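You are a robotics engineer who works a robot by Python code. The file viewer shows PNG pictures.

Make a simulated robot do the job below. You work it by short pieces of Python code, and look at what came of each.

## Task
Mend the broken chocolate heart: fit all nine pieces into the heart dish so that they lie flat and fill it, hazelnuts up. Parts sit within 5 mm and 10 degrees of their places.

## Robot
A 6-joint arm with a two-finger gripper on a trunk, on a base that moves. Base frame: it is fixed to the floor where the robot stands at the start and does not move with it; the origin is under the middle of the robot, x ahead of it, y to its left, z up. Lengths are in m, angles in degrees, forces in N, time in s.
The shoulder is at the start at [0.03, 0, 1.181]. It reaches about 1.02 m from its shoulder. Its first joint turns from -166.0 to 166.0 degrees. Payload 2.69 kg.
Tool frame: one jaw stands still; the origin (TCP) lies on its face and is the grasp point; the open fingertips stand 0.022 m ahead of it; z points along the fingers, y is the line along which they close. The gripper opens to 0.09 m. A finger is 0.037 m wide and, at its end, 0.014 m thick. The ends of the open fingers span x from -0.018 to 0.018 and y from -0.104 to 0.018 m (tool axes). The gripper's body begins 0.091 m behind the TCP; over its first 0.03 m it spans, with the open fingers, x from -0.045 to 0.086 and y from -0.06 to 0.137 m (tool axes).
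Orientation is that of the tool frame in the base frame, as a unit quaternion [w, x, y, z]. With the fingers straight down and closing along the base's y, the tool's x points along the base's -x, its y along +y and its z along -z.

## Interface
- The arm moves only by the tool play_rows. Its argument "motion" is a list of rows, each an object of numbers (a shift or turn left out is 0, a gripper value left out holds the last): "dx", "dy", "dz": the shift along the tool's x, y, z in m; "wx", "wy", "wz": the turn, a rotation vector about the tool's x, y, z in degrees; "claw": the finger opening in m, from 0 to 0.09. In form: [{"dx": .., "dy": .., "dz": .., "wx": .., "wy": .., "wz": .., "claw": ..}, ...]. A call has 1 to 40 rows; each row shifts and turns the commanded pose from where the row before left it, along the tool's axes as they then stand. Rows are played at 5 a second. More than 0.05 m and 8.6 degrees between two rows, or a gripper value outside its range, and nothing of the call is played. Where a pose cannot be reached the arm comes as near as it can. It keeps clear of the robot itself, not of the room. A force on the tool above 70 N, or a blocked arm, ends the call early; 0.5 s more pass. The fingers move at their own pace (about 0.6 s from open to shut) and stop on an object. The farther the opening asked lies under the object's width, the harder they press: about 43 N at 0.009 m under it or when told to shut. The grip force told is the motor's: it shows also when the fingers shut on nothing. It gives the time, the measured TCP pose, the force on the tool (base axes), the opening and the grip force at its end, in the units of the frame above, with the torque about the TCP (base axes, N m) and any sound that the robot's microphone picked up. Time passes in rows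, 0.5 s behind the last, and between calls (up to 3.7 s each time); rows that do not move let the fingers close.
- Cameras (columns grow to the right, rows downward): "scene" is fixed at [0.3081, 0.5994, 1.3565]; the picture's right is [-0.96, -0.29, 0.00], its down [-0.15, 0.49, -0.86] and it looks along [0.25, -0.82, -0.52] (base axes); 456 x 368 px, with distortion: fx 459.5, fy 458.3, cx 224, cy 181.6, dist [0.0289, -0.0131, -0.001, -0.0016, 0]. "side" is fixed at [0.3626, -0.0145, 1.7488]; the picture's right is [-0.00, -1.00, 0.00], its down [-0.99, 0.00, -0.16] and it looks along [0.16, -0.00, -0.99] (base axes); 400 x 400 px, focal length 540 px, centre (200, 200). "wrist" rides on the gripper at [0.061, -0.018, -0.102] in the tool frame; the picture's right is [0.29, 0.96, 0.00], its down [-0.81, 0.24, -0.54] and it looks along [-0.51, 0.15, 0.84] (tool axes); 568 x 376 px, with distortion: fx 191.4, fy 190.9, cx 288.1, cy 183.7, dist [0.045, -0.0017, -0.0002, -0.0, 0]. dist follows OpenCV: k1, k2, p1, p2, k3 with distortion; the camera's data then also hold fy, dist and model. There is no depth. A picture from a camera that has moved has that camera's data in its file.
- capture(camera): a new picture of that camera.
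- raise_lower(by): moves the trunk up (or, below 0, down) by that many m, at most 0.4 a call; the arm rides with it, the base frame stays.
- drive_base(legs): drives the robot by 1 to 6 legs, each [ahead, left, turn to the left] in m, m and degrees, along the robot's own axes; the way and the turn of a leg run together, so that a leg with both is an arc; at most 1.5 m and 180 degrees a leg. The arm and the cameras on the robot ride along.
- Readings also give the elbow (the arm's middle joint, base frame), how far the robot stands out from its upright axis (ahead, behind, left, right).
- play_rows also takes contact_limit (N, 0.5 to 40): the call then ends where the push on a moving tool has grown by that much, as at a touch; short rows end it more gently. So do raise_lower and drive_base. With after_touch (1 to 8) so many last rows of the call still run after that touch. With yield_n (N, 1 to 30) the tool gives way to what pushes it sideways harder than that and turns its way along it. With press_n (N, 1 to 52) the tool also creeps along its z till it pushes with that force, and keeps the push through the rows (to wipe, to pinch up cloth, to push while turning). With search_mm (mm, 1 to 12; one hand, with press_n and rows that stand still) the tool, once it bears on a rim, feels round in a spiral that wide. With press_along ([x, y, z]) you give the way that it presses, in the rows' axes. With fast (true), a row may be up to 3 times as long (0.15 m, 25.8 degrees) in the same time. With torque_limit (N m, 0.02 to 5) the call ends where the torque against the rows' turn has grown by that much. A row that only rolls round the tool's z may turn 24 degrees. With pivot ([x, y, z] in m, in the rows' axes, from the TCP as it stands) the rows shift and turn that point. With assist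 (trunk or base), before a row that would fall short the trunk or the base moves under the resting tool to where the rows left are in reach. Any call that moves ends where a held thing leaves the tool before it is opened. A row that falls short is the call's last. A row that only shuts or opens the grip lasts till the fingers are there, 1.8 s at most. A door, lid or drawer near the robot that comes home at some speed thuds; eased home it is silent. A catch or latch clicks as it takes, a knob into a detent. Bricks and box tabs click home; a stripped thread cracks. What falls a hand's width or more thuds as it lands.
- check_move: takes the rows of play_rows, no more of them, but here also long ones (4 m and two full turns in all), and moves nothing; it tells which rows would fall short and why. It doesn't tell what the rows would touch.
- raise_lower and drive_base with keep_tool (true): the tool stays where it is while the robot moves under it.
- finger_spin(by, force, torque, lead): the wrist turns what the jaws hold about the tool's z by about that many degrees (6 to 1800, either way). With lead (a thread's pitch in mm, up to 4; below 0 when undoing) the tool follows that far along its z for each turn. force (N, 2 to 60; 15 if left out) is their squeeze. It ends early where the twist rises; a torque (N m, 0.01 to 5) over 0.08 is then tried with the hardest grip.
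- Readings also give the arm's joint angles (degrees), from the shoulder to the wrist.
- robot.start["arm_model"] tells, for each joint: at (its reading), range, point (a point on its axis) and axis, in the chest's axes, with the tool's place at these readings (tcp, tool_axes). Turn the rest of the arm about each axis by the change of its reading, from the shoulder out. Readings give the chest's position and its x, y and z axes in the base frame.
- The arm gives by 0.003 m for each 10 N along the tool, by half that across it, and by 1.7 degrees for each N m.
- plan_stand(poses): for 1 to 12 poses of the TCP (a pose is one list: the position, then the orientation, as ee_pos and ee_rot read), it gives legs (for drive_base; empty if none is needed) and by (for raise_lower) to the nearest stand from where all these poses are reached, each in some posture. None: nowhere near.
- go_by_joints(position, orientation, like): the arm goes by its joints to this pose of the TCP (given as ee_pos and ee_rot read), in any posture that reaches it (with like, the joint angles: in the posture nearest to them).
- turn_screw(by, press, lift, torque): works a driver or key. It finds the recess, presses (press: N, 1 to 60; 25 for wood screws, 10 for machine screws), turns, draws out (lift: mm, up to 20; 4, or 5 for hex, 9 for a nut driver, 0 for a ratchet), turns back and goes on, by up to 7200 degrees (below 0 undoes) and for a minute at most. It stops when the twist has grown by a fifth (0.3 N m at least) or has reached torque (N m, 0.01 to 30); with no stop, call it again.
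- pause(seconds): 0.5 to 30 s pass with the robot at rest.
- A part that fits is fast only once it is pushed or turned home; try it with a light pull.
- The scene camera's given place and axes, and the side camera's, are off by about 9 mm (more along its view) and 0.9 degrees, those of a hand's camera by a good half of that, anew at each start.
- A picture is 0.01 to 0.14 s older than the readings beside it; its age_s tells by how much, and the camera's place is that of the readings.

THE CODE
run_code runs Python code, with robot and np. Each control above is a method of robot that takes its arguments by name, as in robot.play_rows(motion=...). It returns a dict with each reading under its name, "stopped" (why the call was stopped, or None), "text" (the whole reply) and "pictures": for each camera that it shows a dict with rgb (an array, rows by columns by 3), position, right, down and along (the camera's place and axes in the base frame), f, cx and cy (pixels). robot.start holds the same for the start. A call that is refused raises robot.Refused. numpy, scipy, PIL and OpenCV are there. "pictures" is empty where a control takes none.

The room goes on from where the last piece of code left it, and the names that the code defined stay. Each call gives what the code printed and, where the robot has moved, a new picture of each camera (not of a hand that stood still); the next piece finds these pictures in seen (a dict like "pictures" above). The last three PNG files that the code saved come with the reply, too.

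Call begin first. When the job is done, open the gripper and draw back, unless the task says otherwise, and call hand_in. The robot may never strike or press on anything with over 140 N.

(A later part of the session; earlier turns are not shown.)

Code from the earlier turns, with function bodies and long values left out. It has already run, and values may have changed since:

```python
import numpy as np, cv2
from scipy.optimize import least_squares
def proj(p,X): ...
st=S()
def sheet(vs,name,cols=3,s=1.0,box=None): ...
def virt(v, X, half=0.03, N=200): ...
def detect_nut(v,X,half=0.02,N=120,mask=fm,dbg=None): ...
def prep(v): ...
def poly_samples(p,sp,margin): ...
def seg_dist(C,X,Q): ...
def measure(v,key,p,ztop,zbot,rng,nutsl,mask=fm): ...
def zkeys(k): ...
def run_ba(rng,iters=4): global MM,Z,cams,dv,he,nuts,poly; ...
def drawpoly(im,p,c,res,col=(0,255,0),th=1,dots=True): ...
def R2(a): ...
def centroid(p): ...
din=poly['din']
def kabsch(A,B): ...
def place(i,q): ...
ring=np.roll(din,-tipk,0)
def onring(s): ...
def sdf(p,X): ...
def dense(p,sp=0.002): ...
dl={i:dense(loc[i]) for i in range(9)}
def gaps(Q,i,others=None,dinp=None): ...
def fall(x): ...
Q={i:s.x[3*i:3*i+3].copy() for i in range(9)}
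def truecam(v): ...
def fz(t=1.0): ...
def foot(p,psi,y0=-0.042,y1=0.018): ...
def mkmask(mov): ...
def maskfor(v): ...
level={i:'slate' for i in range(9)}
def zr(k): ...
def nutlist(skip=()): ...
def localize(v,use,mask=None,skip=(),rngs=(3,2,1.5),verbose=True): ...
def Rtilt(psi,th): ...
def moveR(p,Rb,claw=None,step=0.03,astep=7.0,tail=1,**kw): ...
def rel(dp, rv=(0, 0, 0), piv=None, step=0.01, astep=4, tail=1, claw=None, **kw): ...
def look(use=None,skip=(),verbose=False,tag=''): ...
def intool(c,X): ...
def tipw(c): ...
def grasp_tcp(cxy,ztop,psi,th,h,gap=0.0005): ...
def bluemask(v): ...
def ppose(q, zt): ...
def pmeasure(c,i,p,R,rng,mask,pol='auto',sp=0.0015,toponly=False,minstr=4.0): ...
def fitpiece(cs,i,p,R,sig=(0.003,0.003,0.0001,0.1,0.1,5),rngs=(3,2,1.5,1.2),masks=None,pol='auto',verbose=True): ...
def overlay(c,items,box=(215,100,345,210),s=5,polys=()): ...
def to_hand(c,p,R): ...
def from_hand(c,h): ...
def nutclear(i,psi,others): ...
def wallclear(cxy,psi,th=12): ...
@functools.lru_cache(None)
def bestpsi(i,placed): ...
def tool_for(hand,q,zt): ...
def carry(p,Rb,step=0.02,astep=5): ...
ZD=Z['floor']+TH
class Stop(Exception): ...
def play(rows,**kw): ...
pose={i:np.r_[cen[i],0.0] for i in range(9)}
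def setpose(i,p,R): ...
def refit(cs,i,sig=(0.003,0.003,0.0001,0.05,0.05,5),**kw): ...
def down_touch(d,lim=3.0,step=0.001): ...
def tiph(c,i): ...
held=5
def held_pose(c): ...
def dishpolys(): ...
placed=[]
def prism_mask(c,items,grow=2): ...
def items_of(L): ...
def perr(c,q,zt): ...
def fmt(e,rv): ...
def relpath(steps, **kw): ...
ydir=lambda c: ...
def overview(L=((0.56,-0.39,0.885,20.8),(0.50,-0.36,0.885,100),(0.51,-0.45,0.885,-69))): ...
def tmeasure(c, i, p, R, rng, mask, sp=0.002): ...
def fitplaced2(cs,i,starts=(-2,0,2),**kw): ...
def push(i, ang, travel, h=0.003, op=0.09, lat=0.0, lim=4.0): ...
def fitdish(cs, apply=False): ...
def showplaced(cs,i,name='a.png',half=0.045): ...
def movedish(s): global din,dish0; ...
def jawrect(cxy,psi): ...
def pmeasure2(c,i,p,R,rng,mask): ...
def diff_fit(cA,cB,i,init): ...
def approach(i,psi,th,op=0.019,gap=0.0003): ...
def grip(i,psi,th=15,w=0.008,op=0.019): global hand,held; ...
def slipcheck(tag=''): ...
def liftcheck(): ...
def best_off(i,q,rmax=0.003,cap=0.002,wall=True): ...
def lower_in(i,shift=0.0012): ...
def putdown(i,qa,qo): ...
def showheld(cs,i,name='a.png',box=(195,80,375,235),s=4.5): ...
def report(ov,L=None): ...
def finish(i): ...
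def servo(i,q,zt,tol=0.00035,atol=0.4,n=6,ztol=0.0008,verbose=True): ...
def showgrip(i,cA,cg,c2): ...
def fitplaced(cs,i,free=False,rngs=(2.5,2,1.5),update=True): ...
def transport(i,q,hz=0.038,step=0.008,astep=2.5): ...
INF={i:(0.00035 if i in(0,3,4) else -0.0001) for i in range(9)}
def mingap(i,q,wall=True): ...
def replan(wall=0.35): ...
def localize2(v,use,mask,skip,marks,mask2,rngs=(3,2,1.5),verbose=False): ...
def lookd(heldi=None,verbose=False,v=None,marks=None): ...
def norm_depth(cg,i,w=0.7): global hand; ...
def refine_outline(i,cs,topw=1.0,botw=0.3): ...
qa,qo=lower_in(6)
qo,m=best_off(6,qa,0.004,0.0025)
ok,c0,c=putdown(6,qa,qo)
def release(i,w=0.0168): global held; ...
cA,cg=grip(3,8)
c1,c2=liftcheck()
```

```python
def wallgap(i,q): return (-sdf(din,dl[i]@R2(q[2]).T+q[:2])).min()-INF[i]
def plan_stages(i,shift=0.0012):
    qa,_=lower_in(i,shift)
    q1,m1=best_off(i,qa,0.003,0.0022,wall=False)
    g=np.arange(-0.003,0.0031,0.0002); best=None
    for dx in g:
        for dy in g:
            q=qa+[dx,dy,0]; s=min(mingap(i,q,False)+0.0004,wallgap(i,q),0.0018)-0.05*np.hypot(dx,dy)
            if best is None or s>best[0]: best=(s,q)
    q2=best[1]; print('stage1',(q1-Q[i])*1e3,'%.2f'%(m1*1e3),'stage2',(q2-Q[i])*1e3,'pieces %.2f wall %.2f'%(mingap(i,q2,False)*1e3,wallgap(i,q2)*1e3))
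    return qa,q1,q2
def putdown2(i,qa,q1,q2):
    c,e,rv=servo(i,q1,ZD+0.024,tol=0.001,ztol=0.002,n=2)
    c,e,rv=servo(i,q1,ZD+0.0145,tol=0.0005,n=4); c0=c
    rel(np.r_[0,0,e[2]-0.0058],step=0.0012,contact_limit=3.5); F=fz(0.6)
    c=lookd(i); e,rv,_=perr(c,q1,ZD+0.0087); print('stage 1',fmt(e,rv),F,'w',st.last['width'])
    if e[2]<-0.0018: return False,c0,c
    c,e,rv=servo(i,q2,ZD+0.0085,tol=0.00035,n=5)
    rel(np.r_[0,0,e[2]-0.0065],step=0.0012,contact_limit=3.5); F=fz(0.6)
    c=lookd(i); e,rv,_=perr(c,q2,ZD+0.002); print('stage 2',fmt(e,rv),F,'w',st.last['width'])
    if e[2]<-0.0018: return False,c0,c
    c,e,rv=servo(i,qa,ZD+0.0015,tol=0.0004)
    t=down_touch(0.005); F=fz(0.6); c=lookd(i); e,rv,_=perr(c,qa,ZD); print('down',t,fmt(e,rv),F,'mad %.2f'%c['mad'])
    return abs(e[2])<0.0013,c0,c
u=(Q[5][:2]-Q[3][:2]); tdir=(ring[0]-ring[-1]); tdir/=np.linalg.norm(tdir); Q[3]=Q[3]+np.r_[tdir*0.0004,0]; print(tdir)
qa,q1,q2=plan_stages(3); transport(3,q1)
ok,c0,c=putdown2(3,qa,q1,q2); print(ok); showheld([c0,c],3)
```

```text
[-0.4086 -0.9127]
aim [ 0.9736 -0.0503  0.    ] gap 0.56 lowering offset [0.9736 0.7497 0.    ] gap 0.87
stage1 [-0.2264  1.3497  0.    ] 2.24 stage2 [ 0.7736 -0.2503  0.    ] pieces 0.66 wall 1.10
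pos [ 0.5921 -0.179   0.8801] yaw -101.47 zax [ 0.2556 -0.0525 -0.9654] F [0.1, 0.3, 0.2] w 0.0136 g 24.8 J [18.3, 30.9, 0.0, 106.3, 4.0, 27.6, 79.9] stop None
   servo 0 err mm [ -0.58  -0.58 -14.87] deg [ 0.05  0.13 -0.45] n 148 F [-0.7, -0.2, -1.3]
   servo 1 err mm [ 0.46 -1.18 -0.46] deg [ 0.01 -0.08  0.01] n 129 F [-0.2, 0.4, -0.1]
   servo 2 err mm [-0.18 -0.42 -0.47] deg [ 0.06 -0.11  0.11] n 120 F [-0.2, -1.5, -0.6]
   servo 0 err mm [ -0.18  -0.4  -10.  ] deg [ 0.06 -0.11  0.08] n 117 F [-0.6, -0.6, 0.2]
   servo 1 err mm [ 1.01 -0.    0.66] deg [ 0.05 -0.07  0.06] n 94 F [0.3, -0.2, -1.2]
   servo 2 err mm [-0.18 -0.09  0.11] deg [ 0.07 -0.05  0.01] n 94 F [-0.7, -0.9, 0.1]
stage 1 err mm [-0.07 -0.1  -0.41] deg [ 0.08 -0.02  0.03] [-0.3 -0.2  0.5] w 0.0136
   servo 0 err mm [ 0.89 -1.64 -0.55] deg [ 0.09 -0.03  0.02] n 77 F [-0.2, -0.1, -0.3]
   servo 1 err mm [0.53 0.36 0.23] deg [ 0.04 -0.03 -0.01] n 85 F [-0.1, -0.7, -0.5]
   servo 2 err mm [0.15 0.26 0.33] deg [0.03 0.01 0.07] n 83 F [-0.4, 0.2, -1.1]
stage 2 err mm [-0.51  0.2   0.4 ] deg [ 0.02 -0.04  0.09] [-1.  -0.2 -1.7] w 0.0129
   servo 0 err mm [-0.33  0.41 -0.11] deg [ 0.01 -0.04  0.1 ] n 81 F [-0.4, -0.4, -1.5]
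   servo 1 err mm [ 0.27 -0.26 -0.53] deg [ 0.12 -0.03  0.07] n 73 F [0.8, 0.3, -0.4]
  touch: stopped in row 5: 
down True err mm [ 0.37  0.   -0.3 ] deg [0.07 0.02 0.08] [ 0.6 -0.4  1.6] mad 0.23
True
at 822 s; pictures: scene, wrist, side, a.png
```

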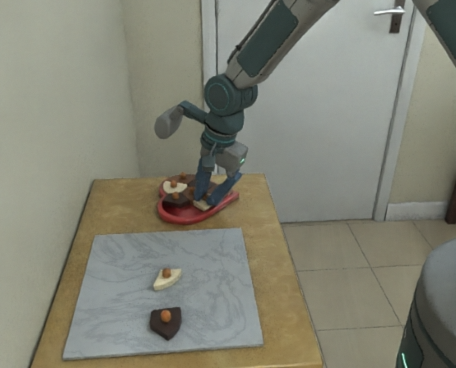

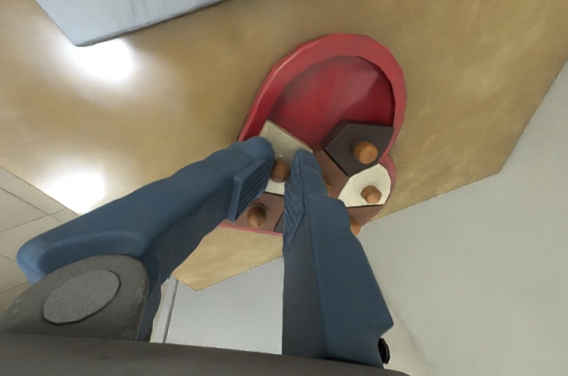

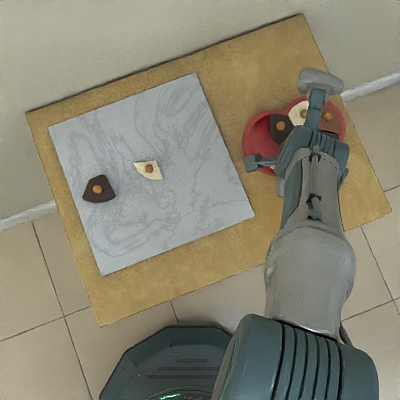

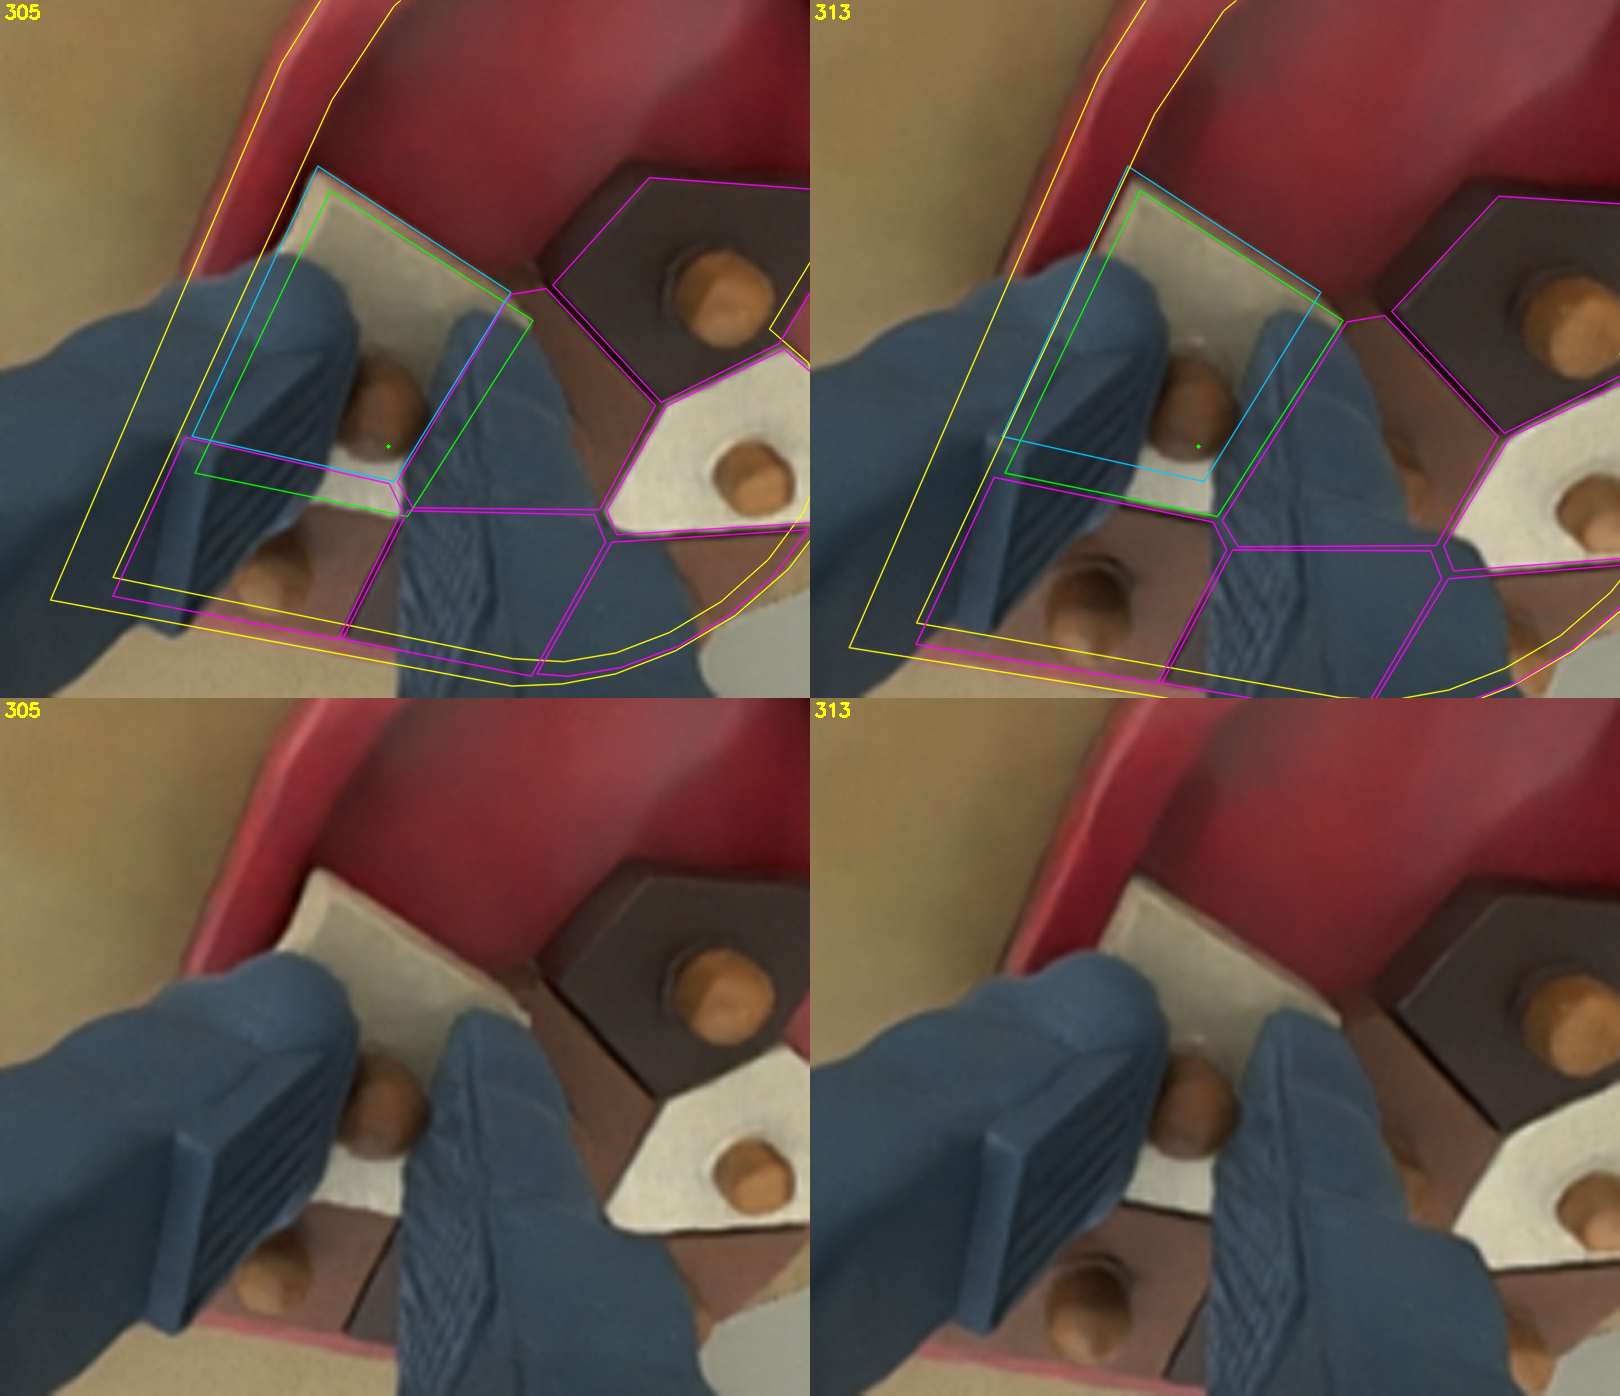

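```python
OV=((0.55,-0.39,0.885,-69),(0.61,-0.37,0.885,20.8),(0.52,-0.36,0.885,20.8),(0.52,-0.34,0.885,100),(0.56,-0.42,0.885,110))
ov=finish(3); replan()
```

```text
opened 0.0169 [0.3 0.9 0.2] 0.0
expected vs plan [-0.4328  0.1872 -0.1017]
loc 316 n 119 mad 0.15 tcp [ 0.6526 -0.1696  0.8844] minus reading mm [ 0.65 -0.88  0.35]
loc 317 n 123 mad 0.22 tcp [ 0.7021 -0.1301  0.8852] minus reading mm [-0.39  0.38 -0.35]
loc 318 n 116 mad 0.20 tcp [ 0.6139 -0.1521  0.8848] minus reading mm [ 0.33 -0.05  0.08]
loc 319 n 133 mad 0.15 tcp [ 0.6077 -0.132   0.8847] minus reading mm [ 0.67 -0.18 -0.54]
loc 320 n 138 mad 0.23 tcp [ 0.672  -0.1942  0.8842] minus reading mm [ 0.02 -0.39 -0.04]
dish shift mm/deg [-0.12 -0.02  0.03]
placed 5 n [68 79 34  2  0] mad 0.26 bias -0.27 sd [0.06 0.07 0.03] | vs plan [0.34 0.38] -0.18
placed 1 n [77 41  3 20 31] mad 0.16 bias -0.17 sd [0.07 0.06 0.03] | vs plan [ 0.01 -0.07] 0.09
placed 2 n [21  9 17  9  5 16 12 25] mad 0.18 bias -0.11 sd [0.1  0.07 0.03] | vs plan [-0.13 -0.12] 0.12
placed 0 n [12 15  9 11 20  7  6  6 62] mad 0.20 bias 0.46 sd [0.1  0.06 0.03] | vs plan [ 0.11 -0.02] -0.02
placed 8 n [64 20 36 10 21 17] mad 0.23 bias -0.28 sd [0.07 0.06 0.03] | vs plan [-0.16  0.12] -0.13
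placed 6 n [27 36  6 33  6 59] mad 0.19 bias -0.21 sd [0.06 0.06 0.03] | vs plan [ 0.05 -0.09] 0.18
placed 3 n [40 38 80 72] mad 0.19 bias 0.22 sd [0.05 0.06 0.03] | vs plan [0.27 0.04] -0.11
  5 wall [0.05 0.2 ] {1: 0.9, 6: 1.2, 3: 1.0}
  1 wall [-0.5  -0.01] {5: 0.9, 2: 1.2, 0: 3.0, 6: 0.8}
  2 wall [-0.09  0.57] {1: 1.2, 0: 2.2}
  0 wall [0.83 1.11] {1: 3.0, 2: 2.2, 8: 1.9, 6: 1.8}
  8 wall [0.79 1.01] {0: 1.9, 6: 1.2}
  6 wall  {5: 1.2, 1: 0.8, 0: 1.8, 8: 1.2, 3: 1.4}
  3 wall [0.72 0.77] {5: 0.9, 6: 1.4}
4 [   0.6539   -0.1322 -100.6211] wall 0.19 {7: 1.9, 8: 1.7}
7 [  0.6134  -0.1387 -57.2521] wall 0.00 {3: 1.8, 4: 1.9, 6: 2.1, 8: 2.0}
at 841 s; pictures: scene, wrist, side, b.png
```

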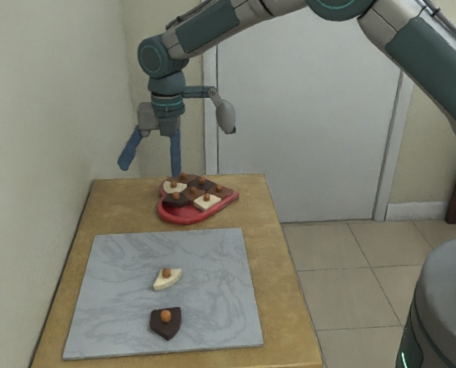

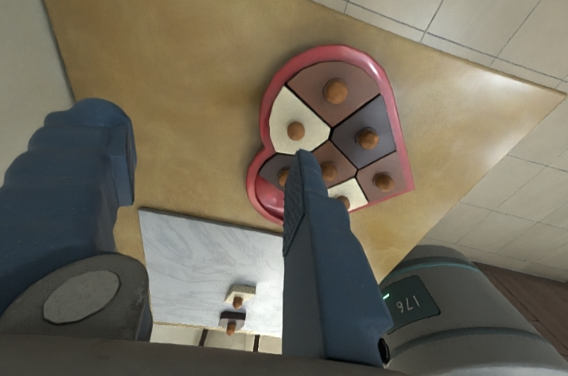

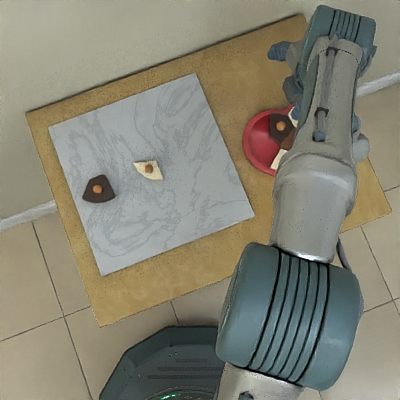

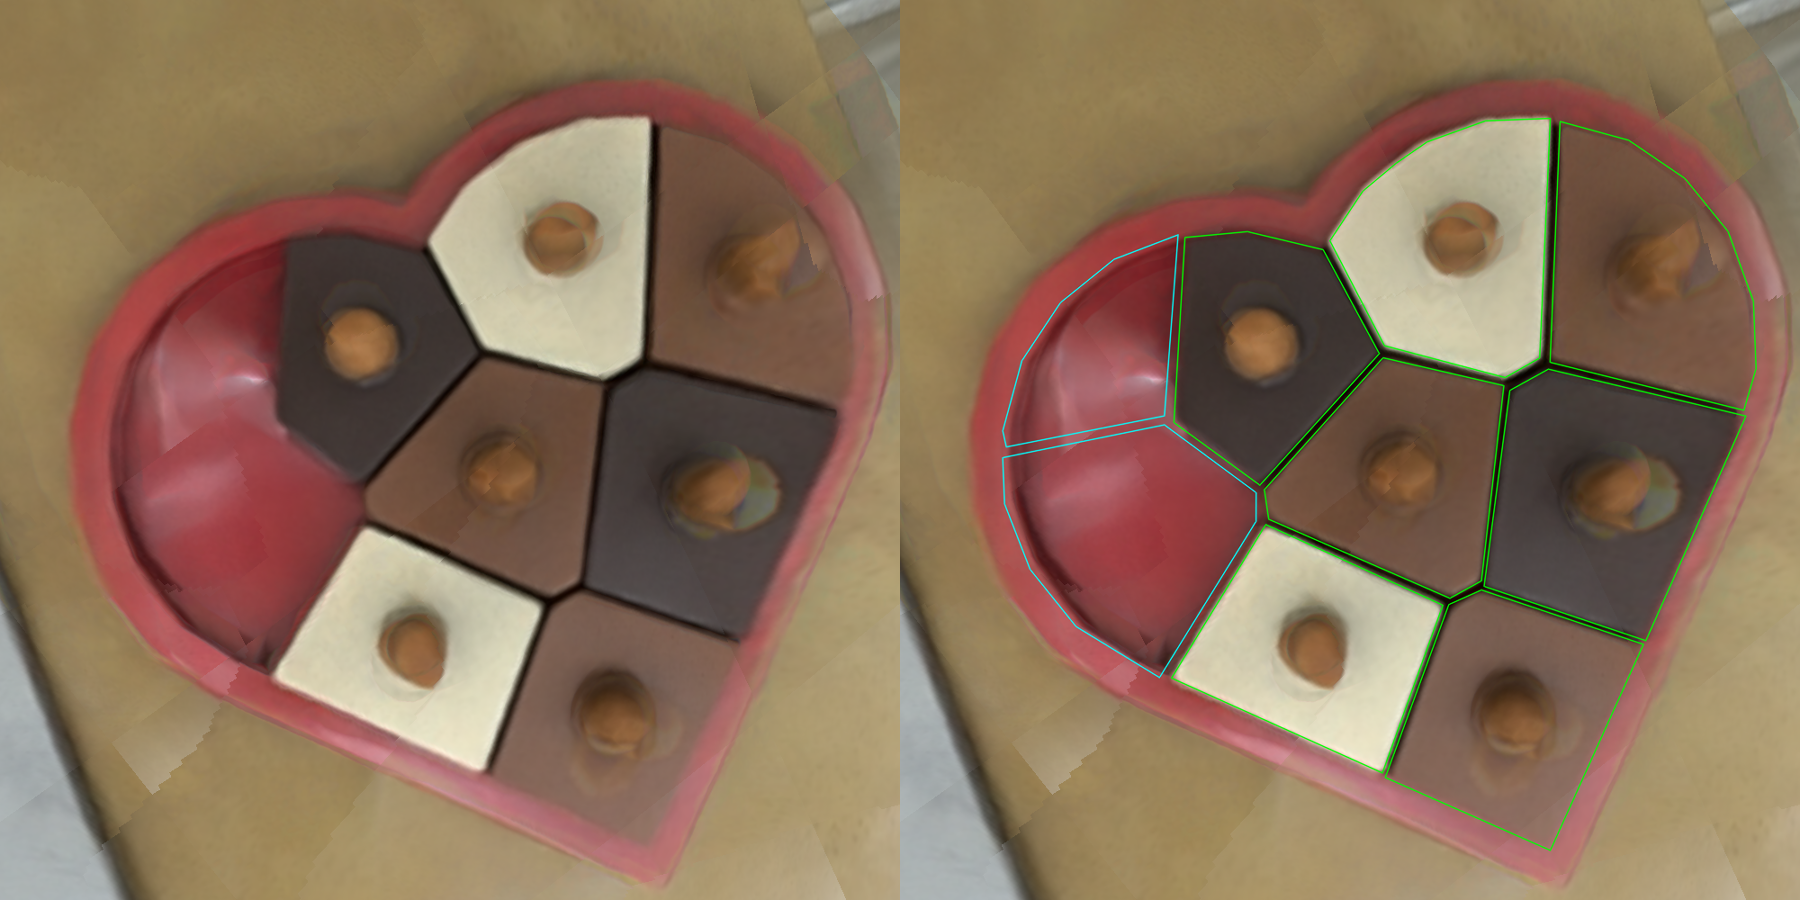

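```python
cA,cg=grip(4,10); norm_depth(cg,4); c1,c2=liftcheck(); showgrip(4,cA,cg,c2)
```

```text
pos [0.5753 0.07   0.8643] yaw 9.95 zax [-0.0419  0.2531 -0.9665] F [1.5, 0.8, -0.6] w 0.0184 g 0.0 J [-1.0, 35.3, 0.0, 101.4, 20.2, 47.2, -23.3] stop None
piece 4 n 40 edges [0 9 7 8 1 7 8] mad 0.25 shift mm [ 0.32  0.81 -0.01] deg [-0.   -0.    0.08] sd [0.12 0.18 0.1 ] [0.05 0.05 0.36]
approach err mm [-0.06  0.51  0.43]
  touch: stopped in row 7: 
touched True tip h 1.15
  touch: stopped in row 3: 
touched True tip h 0.85 [-0.2  0.4  1. ]
tip h 1.28 w 0.0125 g 20.1 F [0.7 0.6 0.8]
piece 4 n 23 edges [0 0 9 9 1 4 0] mad 0.20 shift mm [ 0.47  1.08 -0.  ] deg [ 0.   -0.   -0.98] sd [0.15 0.24 0.1 ] [0.05 0.05 0.57]
  diff fit n [ 0  0 14 14  2  4  0] mad 0.14 moved [ 0.24  0.42 -0.51]  abs fit moved [ 0.47  1.08 -0.98]
in hand mm [-0.5191 -9.4467 23.9774]
in hand mm [-0.3749 -9.47   23.6938]
lift w 0.0125 g 20.8 piece 4 n 23 edges [0 0 9 9 1 4 0] mad 0.11 shift mm [ 0.06  0.07 -0.08] deg [-0.51 -0.28 -0.31] sd [0.47 0.46 0.98] [2.83 2.89 0.75]
wiggle w 0.0125 g 20.7 piece 4 n 23 edges [0 0 9 9 1 4 0] mad 0.13 shift mm [ 0.04  0.01 -0.09] deg [-0.44 -0.3  -0.22] sd [0.47 0.45 0.98] [2.82 2.88 0.75]
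at 862 s; pictures: scene, wrist, side, a.png
```

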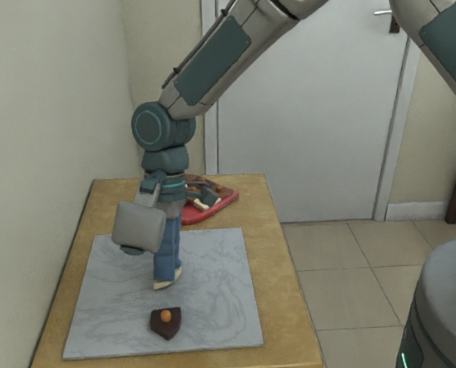

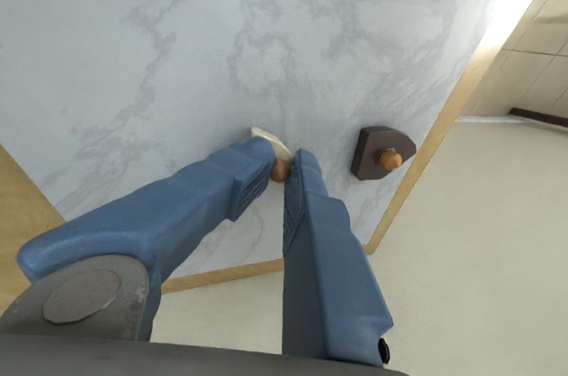

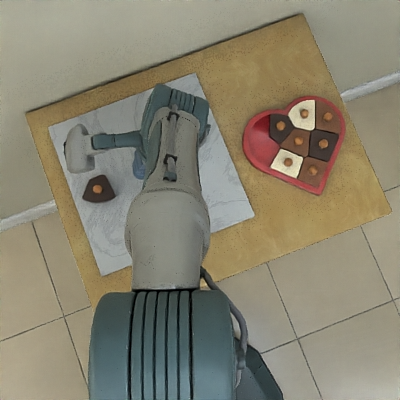

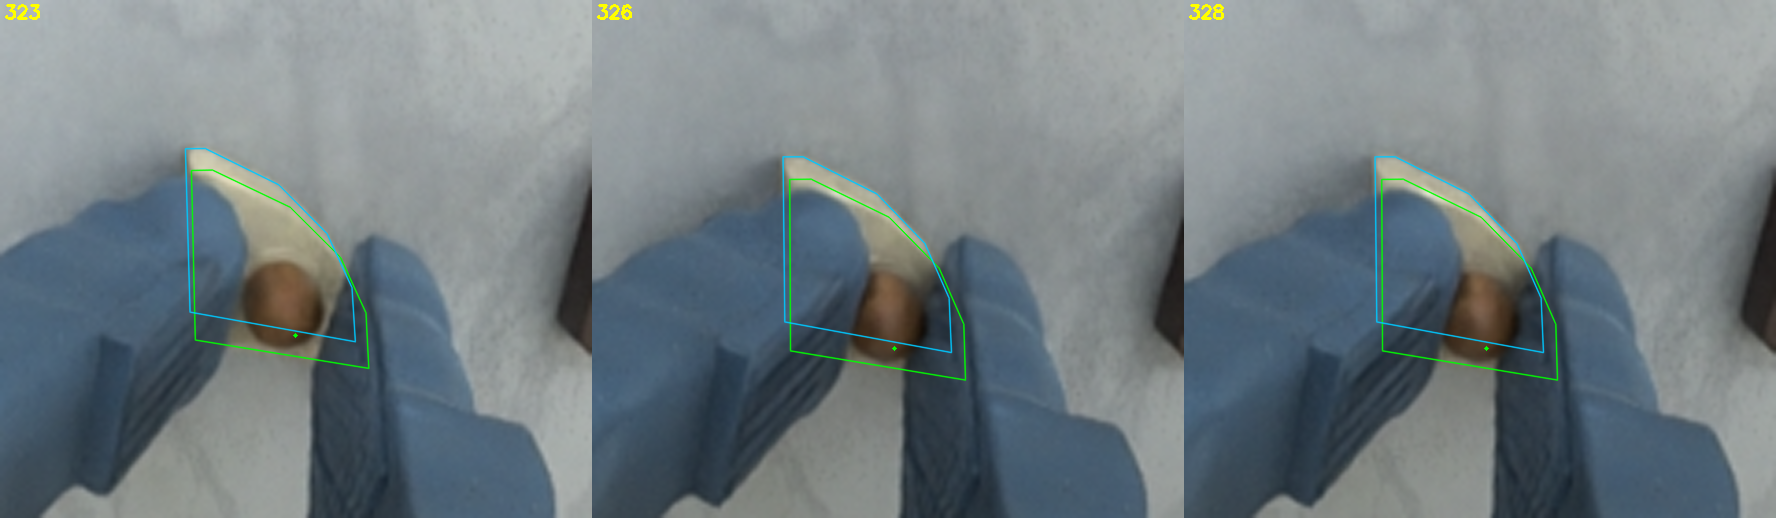

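```python
qa,qo=lower_in(4,0.002); qo,m=best_off(4,qa,0.005,0.002); print((qo-Q[4])*1e3,m*1e3)
transport(4,qo)
ok,c0,c=putdown(4,qa,qo); print(ok); showheld([c0,c],4)
```

```text
aim [ 0.6    -0.6021  0.    ] gap -0.14 lowering offset [-0.6    -0.6021  0.    ] gap 0.87
[-0.6    -0.6021  0.    ] 0.86745515518863
pos [ 0.6558 -0.1349  0.8802] yaw -90.25 zax [ 0.2579  0.0051 -0.9662] F [-1.1, 0.2, -0.6] w 0.0125 g 20.0 J [13.5, 36.5, 0.0, 95.9, 6.7, 33.2, 71.5] stop None
   servo 0 err mm [  1.94   2.22 -14.22] deg [-0.16 -0.4   0.1 ] n 69 F [-0.4, -0.6, 0.4]
   servo 1 err mm [ 0.16 -1.3  -0.66] deg [-0.17 -0.37  0.07] n 78 F [-0.7, 0.5, 0.3]
   servo 2 err mm [-0.03 -0.31  0.17] deg [-0.2  -0.24  0.04] n 75 F [0.4, 0.3, 0.2]
   servo 0 err mm [-0.   -0.29 -9.33] deg [-0.2  -0.24  0.02] n 73 F [0.4, -0.9, -0.9]
   servo 1 err mm [-0.69  0.09  0.27] deg [-0.19 -0.34  0.12] n 67 F [0.9, 1.4, -0.2]
   servo 2 err mm [0.02 0.11 1.09] deg [-0.29 -0.21  0.08] n 63 F [0.4, 0.3, 0.1]
   servo 3 err mm [ 0.9  -0.01  0.91] deg [-0.37 -0.19  0.04] n 61 F [-0.5, -0.3, 0.0]
   servo 4 err mm [-0.07  0.6  -0.74] deg [-0.24 -0.32  0.05] n 64 F [0.5, -0.1, 0.1]
lowered err mm [ 0.87 -0.27 -1.02] deg [-0.13 -0.31  0.  ] [0.4 0.4 0.1] w 0.0125
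   servo 0 err mm [ 2.15 -0.23 -1.58] deg [-0.12 -0.31  0.  ] n 54 F [0.1, -0.3, 0.7]
   servo 1 err mm [-0.19  0.17  0.25] deg [-0.17 -0.28 -0.01] n 54 F [-0.4, -0.7, 0.6]
  touch: stopped in row 3: 
down True err mm [-0.57 -0.18 -0.6 ] deg [-0.18 -0.3  -0.04] [0.  0.  1.3] mad 0.27
True
at 892 s; pictures: scene, wrist, side, a.png
```

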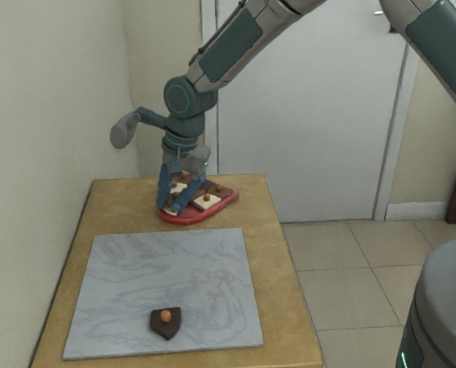

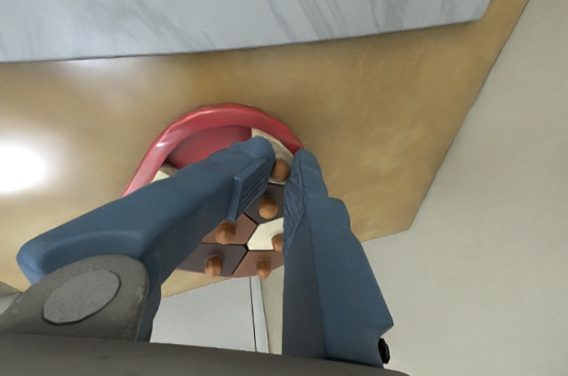

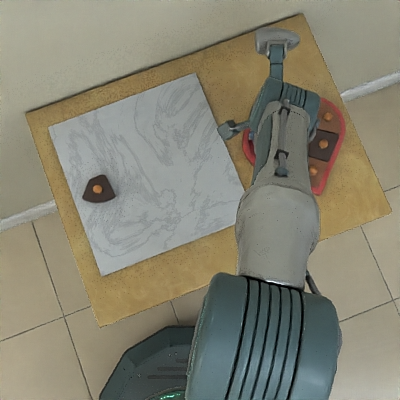

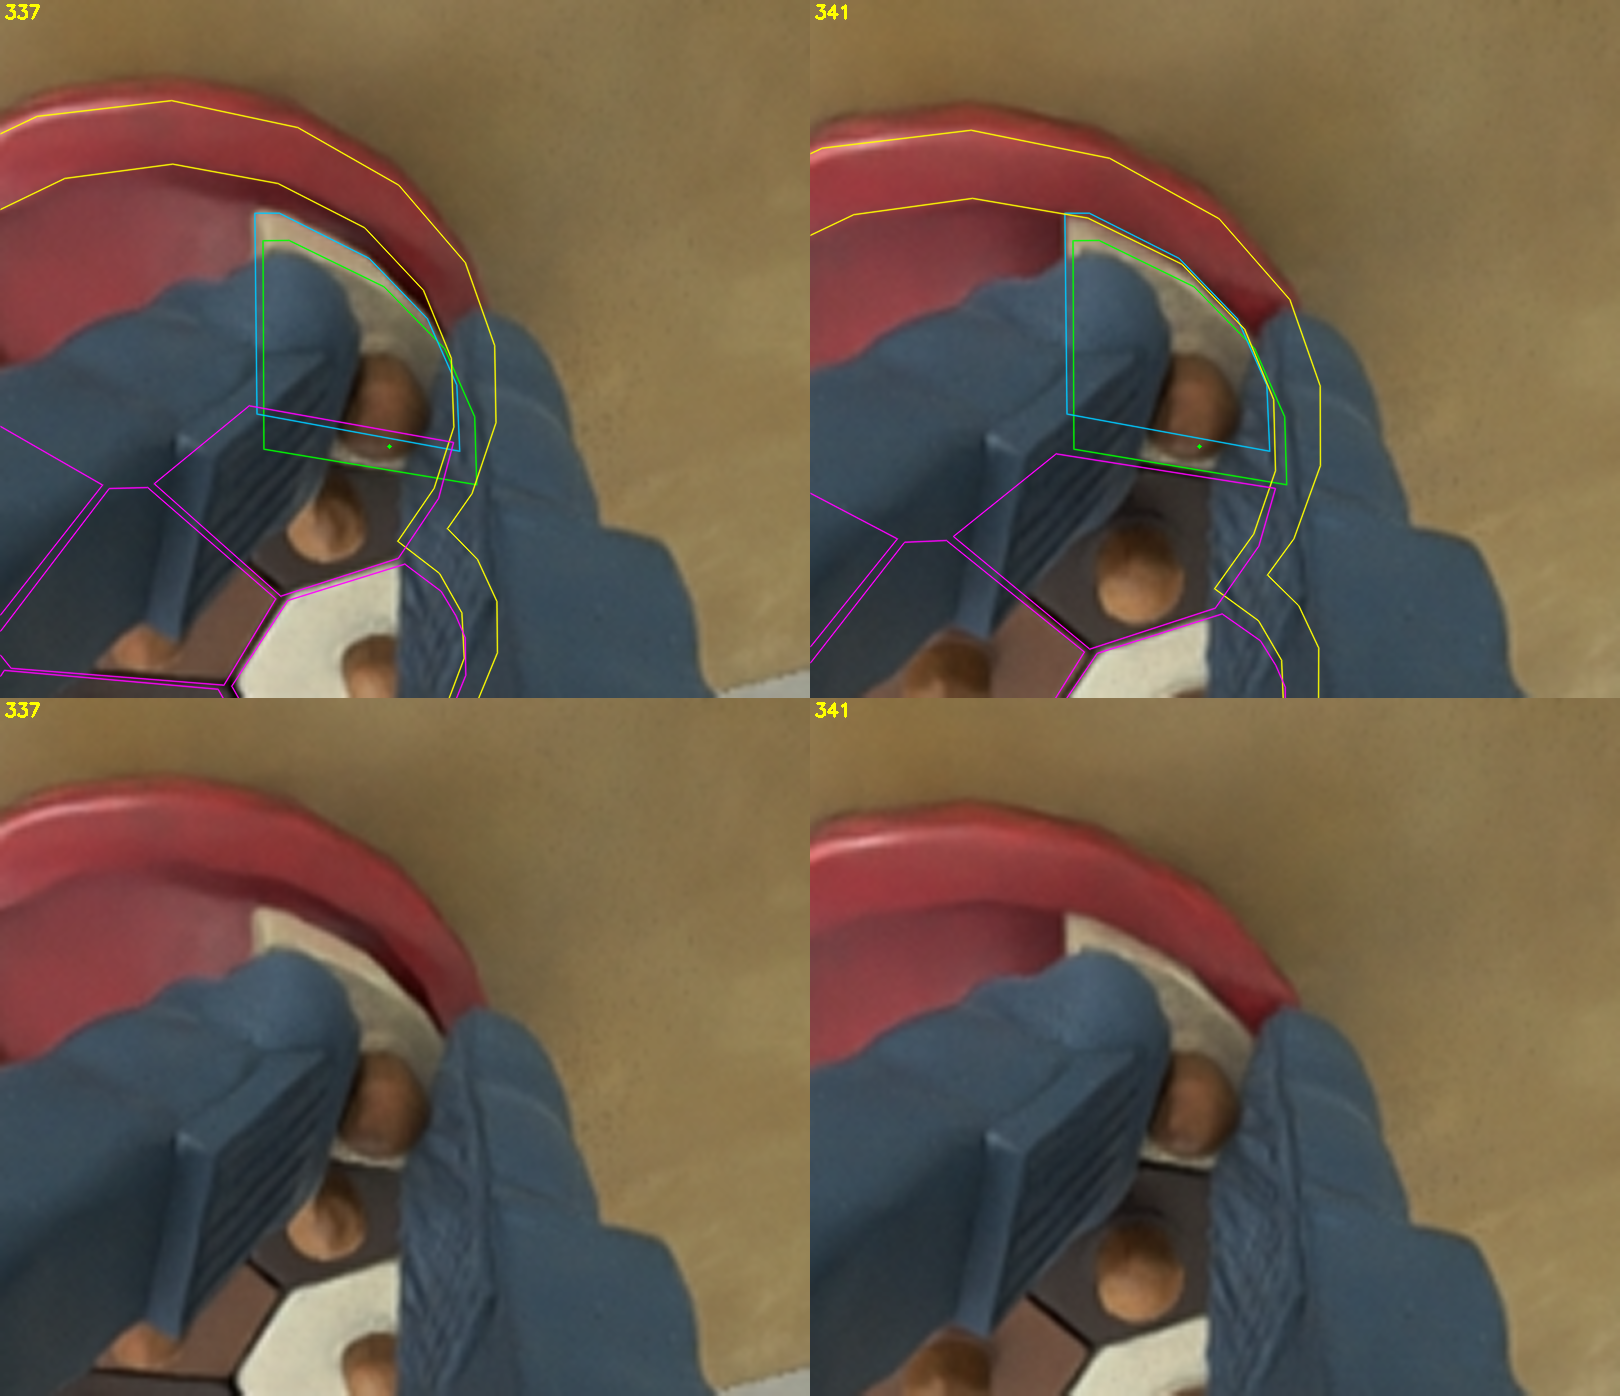

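```python
ov=finish(4); replan()
```

```text
opened 0.0167 [-0.9  0.1 -0.3] 0.1
expected vs plan [ 0.0895 -0.4119  0.0344]
loc 344 n 115 mad 0.21 tcp [ 0.6519 -0.1706  0.8841] minus reading mm [ 0.28 -0.44 -0.32]
loc 345 n 86 mad 0.14 tcp [ 0.7024 -0.1287  0.8852] minus reading mm [ 0.76 -0.47  0.66]
loc 346 n 93 mad 0.20 tcp [ 0.6145 -0.1525  0.8854] minus reading mm [ 1.54 -0.55  0.16]
loc 347 n 99 mad 0.13 tcp [ 0.608  -0.1338  0.8856] minus reading mm [0.7  0.66 0.37]
loc 348 n 128 mad 0.26 tcp [ 0.673  -0.1947  0.885 ] minus reading mm [ 0.41 -0.03  0.25]
dish shift mm/deg [-0.23  0.08 -0.02]
placed 5 n [71 81 34  2  0] mad 0.27 bias -0.24 sd [0.06 0.07 0.03] | vs plan [-0.06  0.12] -0.15
placed 1 n [77 41  3 20 32] mad 0.16 bias -0.22 sd [0.07 0.06 0.03] | vs plan [-0.09 -0.07] 0.08
placed 2 n [21  9 17 10  5 18 12 25] mad 0.23 bias -0.09 sd [0.1  0.07 0.03] | vs plan [-0.01 -0.14] -0.07
placed 0 n [12 15  9 11 20  7  6  6 62] mad 0.18 bias 0.42 sd [0.1  0.06 0.03] | vs plan [-0.06 -0.16] -0.04
placed 8 n [60 20 36  9 21 18] mad 0.38 bias -0.16 sd [0.07 0.07 0.03] | vs plan [-0.01 -0.1 ] -0.04
placed 6 n [36 36  6 30  6 59] mad 0.16 bias -0.23 sd [0.06 0.06 0.03] | vs plan [-0.07 -0.03] -0.13
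placed 3 n [40 38 56 72] mad 0.22 bias 0.23 sd [0.06 0.06 0.03] | vs plan [-0.11 -0.02] -0.05
placed 4 n [24 26 15 24  4 20 19] mad 0.14 bias 0.24 sd [0.08 0.09 0.03] | vs plan [-0.47 -1.27] -2.48
  5 wall [0.  0.2] {1: 0.9, 6: 1.1, 3: 0.8}
  1 wall [-0.56 -0.11] {5: 0.9, 2: 1.2, 0: 3.0, 6: 0.9}
  2 wall [-0.21  0.47] {1: 1.2, 0: 2.2}
  0 wall [0.95 1.24] {1: 3.0, 2: 2.2, 8: 1.9, 6: 1.9}
  8 wall [0.8  1.01] {0: 1.9, 6: 1.2, 4: -0.5}
  6 wall  {5: 1.1, 1: 0.9, 0: 1.9, 8: 1.2, 3: 1.4}
  3 wall [0.61 0.68] {5: 0.8, 6: 1.4}
  4 wall [0.89 1.79] {8: -0.5}
7 [  0.6132  -0.1388 -57.2877] wall -0.10 {3: 1.7, 4: 0.9, 6: 2.0, 8: 2.1}
at 910 s; pictures: scene, wrist, side, b.png
```

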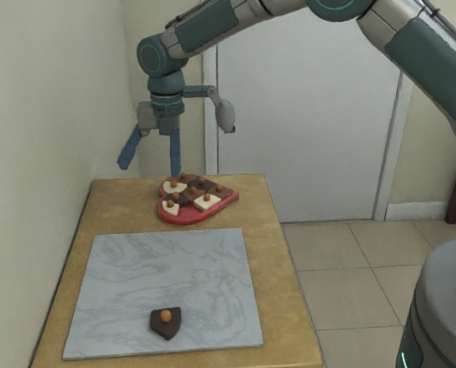

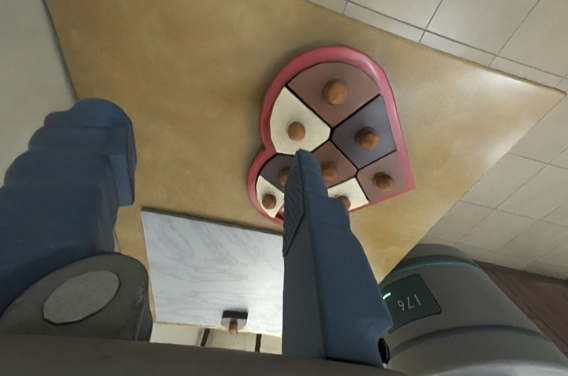

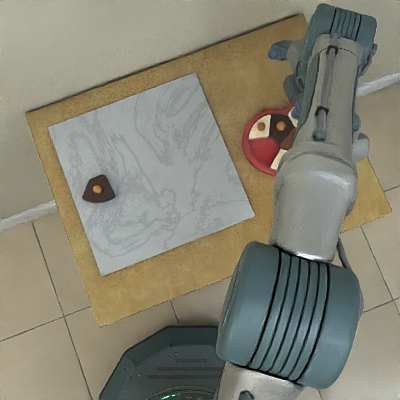

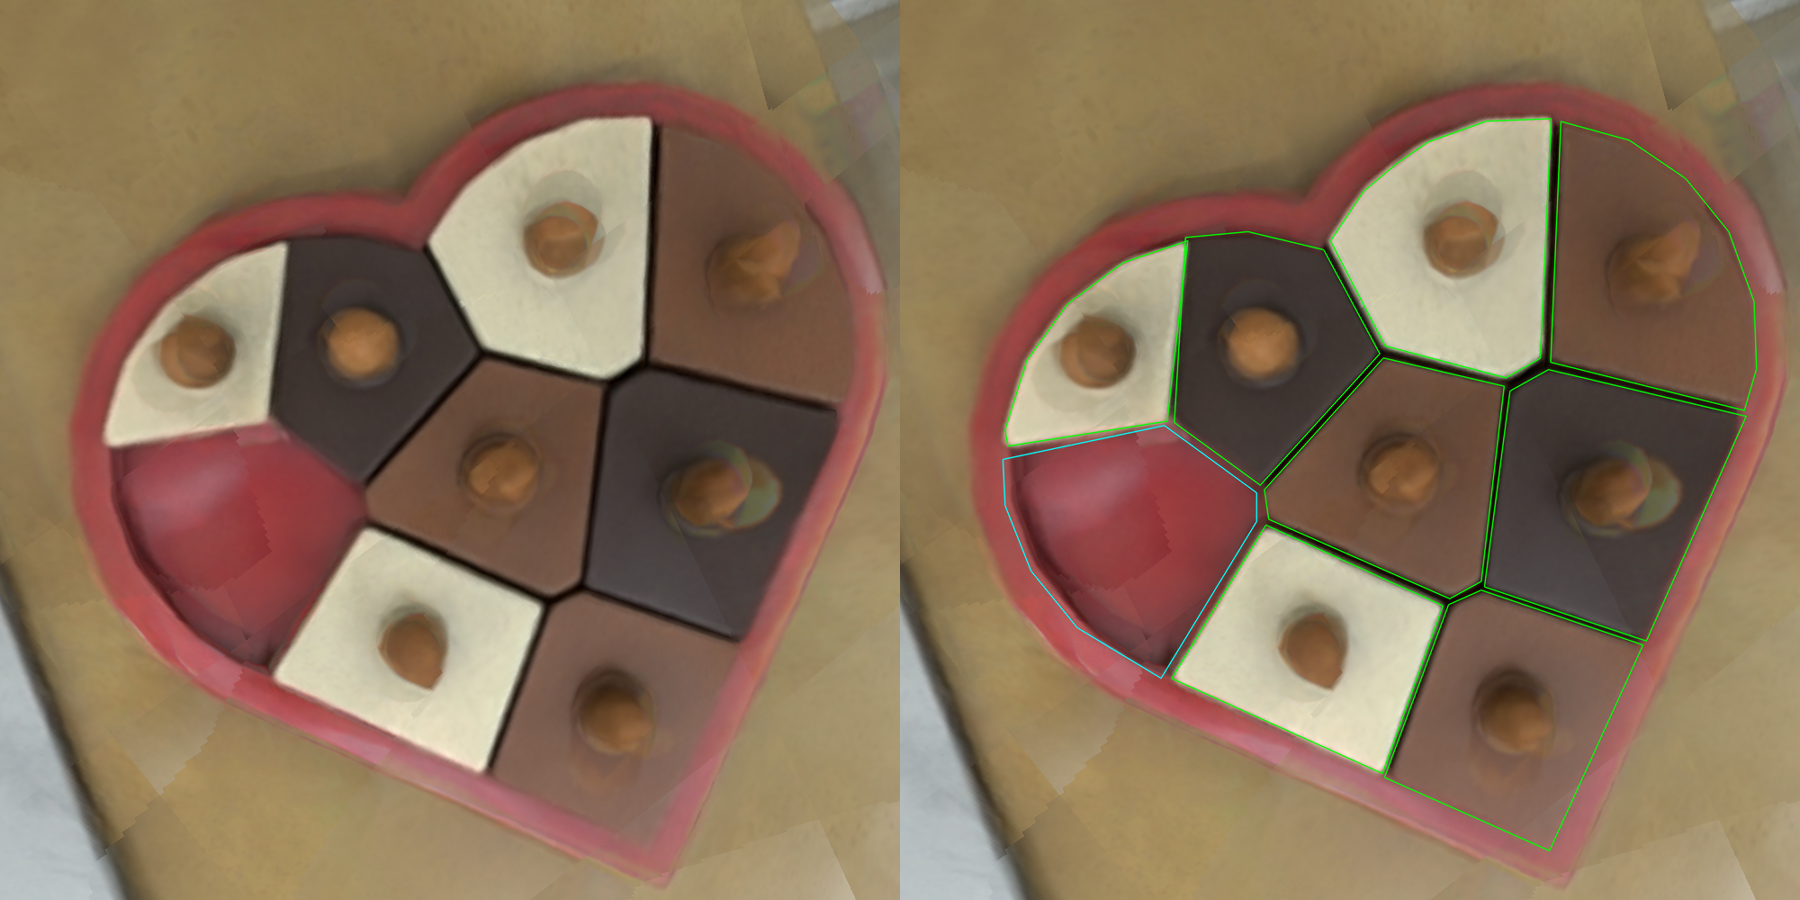

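```python
for i in placed: fitplaced(ov,i,free=True)
ims=[virt(c,np.r_[pose[4][:2],ZD],0.045,420)[0] for c in ov]
sc_=robot.capture(camera='scene')['pictures']['scene']
ims.append(cv2.resize(sc_['rgb'][165:235,150:220],(420,420),interpolation=cv2.INTER_CUBIC))
sheet(ims,'a.png',3)
```

```text
placed 5 n [70 80 34  2 38] mad 0.26 shift [0.13 0.72 0.58] [-2.89 -0.03  0.15] bias -0.25 sd [0.08 0.09 0.27] | vs plan [0. 0.] 0.00
placed 1 n [77 41  3 20 32] mad 0.11 shift [-0.09  0.13  0.31] [-0.69 -0.43  0.06] bias -0.33 sd [0.12 0.09 0.24] | vs plan [0. 0.] 0.00
placed 2 n [21  9 17 10  5 18 12 25] mad 0.22 shift [ 0.08 -0.03  0.46] [1.37 0.1  0.04] bias -0.14 sd [0.25 0.09 0.3 ] | vs plan [0. 0.] 0.00
placed 0 n [12 15  9 11 20  6  6  6 62] mad 0.17 shift [-0.02 -0.03  0.08] [ 0.34 -0.15  0.04] bias 0.40 sd [0.15 0.12 0.26] | vs plan [0. 0.] 0.00
placed 8 n [67 20 36 38 18 17] mad 0.45 shift [ 0.9  -0.41  2.79] [-0.27  7.22 -0.04] bias -0.15 sd [0.1  0.09 0.4 ] | vs plan [0. 0.] 0.00
placed 6 n [35 36  6 26  6 59] mad 0.12 shift [-0.02  0.09 -0.  ] [-0.84 -0.33  0.04] bias -0.24 sd [0.08 0.08 0.28] | vs plan [0. 0.] 0.00
placed 3 n [40 38 56 36] mad 0.16 shift [ 0.14  0.06 -0.42] [-0.82  2.12  0.02] bias 0.26 sd [0.07 0.09 0.3 ] | vs plan [0. 0.] 0.00
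placed 4 n [24 26 15 24  3 20 19] mad 0.13 shift [ 0.   -0.05 -0.18] [ 1.31 -0.87  0.01] bias 0.25 sd [0.11 0.13 0.41] | vs plan [0. 0.] 0.00
at 910 s; pictures: a.png
```

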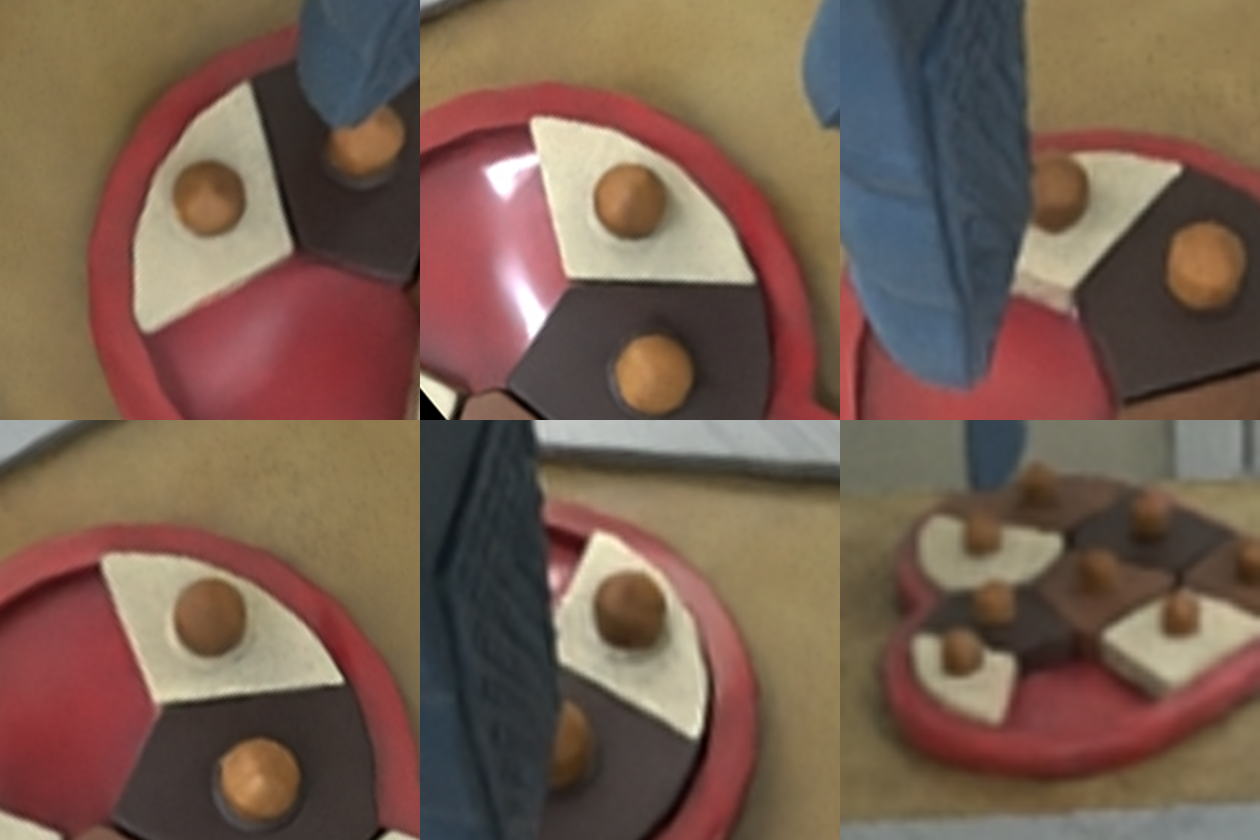

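```python
def nutcheck(cs,L):
    dbg=[]
    for i in L:
        X=np.r_[pose[i][:2],ZD+0.0064]; ob=[]
        for c in cs:
            d=detect_nut(c,X,mask=maskfor(c),dbg=dbg)
            if d is not None: ob.append((c,d[0]))
        if len(ob)<2: print(i,'too few'); continue
        s=least_squares(lambda Y:np.concatenate([proj(c,Y)[0]-uv for c,uv in ob]),X,loss='soft_l1',f_scale=0.3,x_scale=0.001)
        print(i,len(ob),'nut minus expected mm',np.round((s.x-X)*1e3,2),'rms %.2f'%np.std(s.fun))
    return dbg
dbg=nutcheck(ov,placed); sheet(dbg,'a.png',10)
```

```text
5 4 nut minus expected mm [ 0.74 -0.21 -1.22] rms 0.33
1 3 nut minus expected mm [0.5  0.11 0.41] rms 0.17
2 3 nut minus expected mm [ 0.52  0.72 -1.2 ] rms 0.61
0 3 nut minus expected mm [0.09 0.22 0.94] rms 0.15
8 3 nut minus expected mm [ 0.25  0.26 -0.08] rms 0.37
6 3 nut minus expected mm [ 0.68  0.44 -0.23] rms 0.25
3 3 nut minus expected mm [0.39 0.29 0.9 ] rms 0.22
4 4 nut minus expected mm [0.34 0.17 0.82] rms 0.22
at 910 s; pictures: a.png
```

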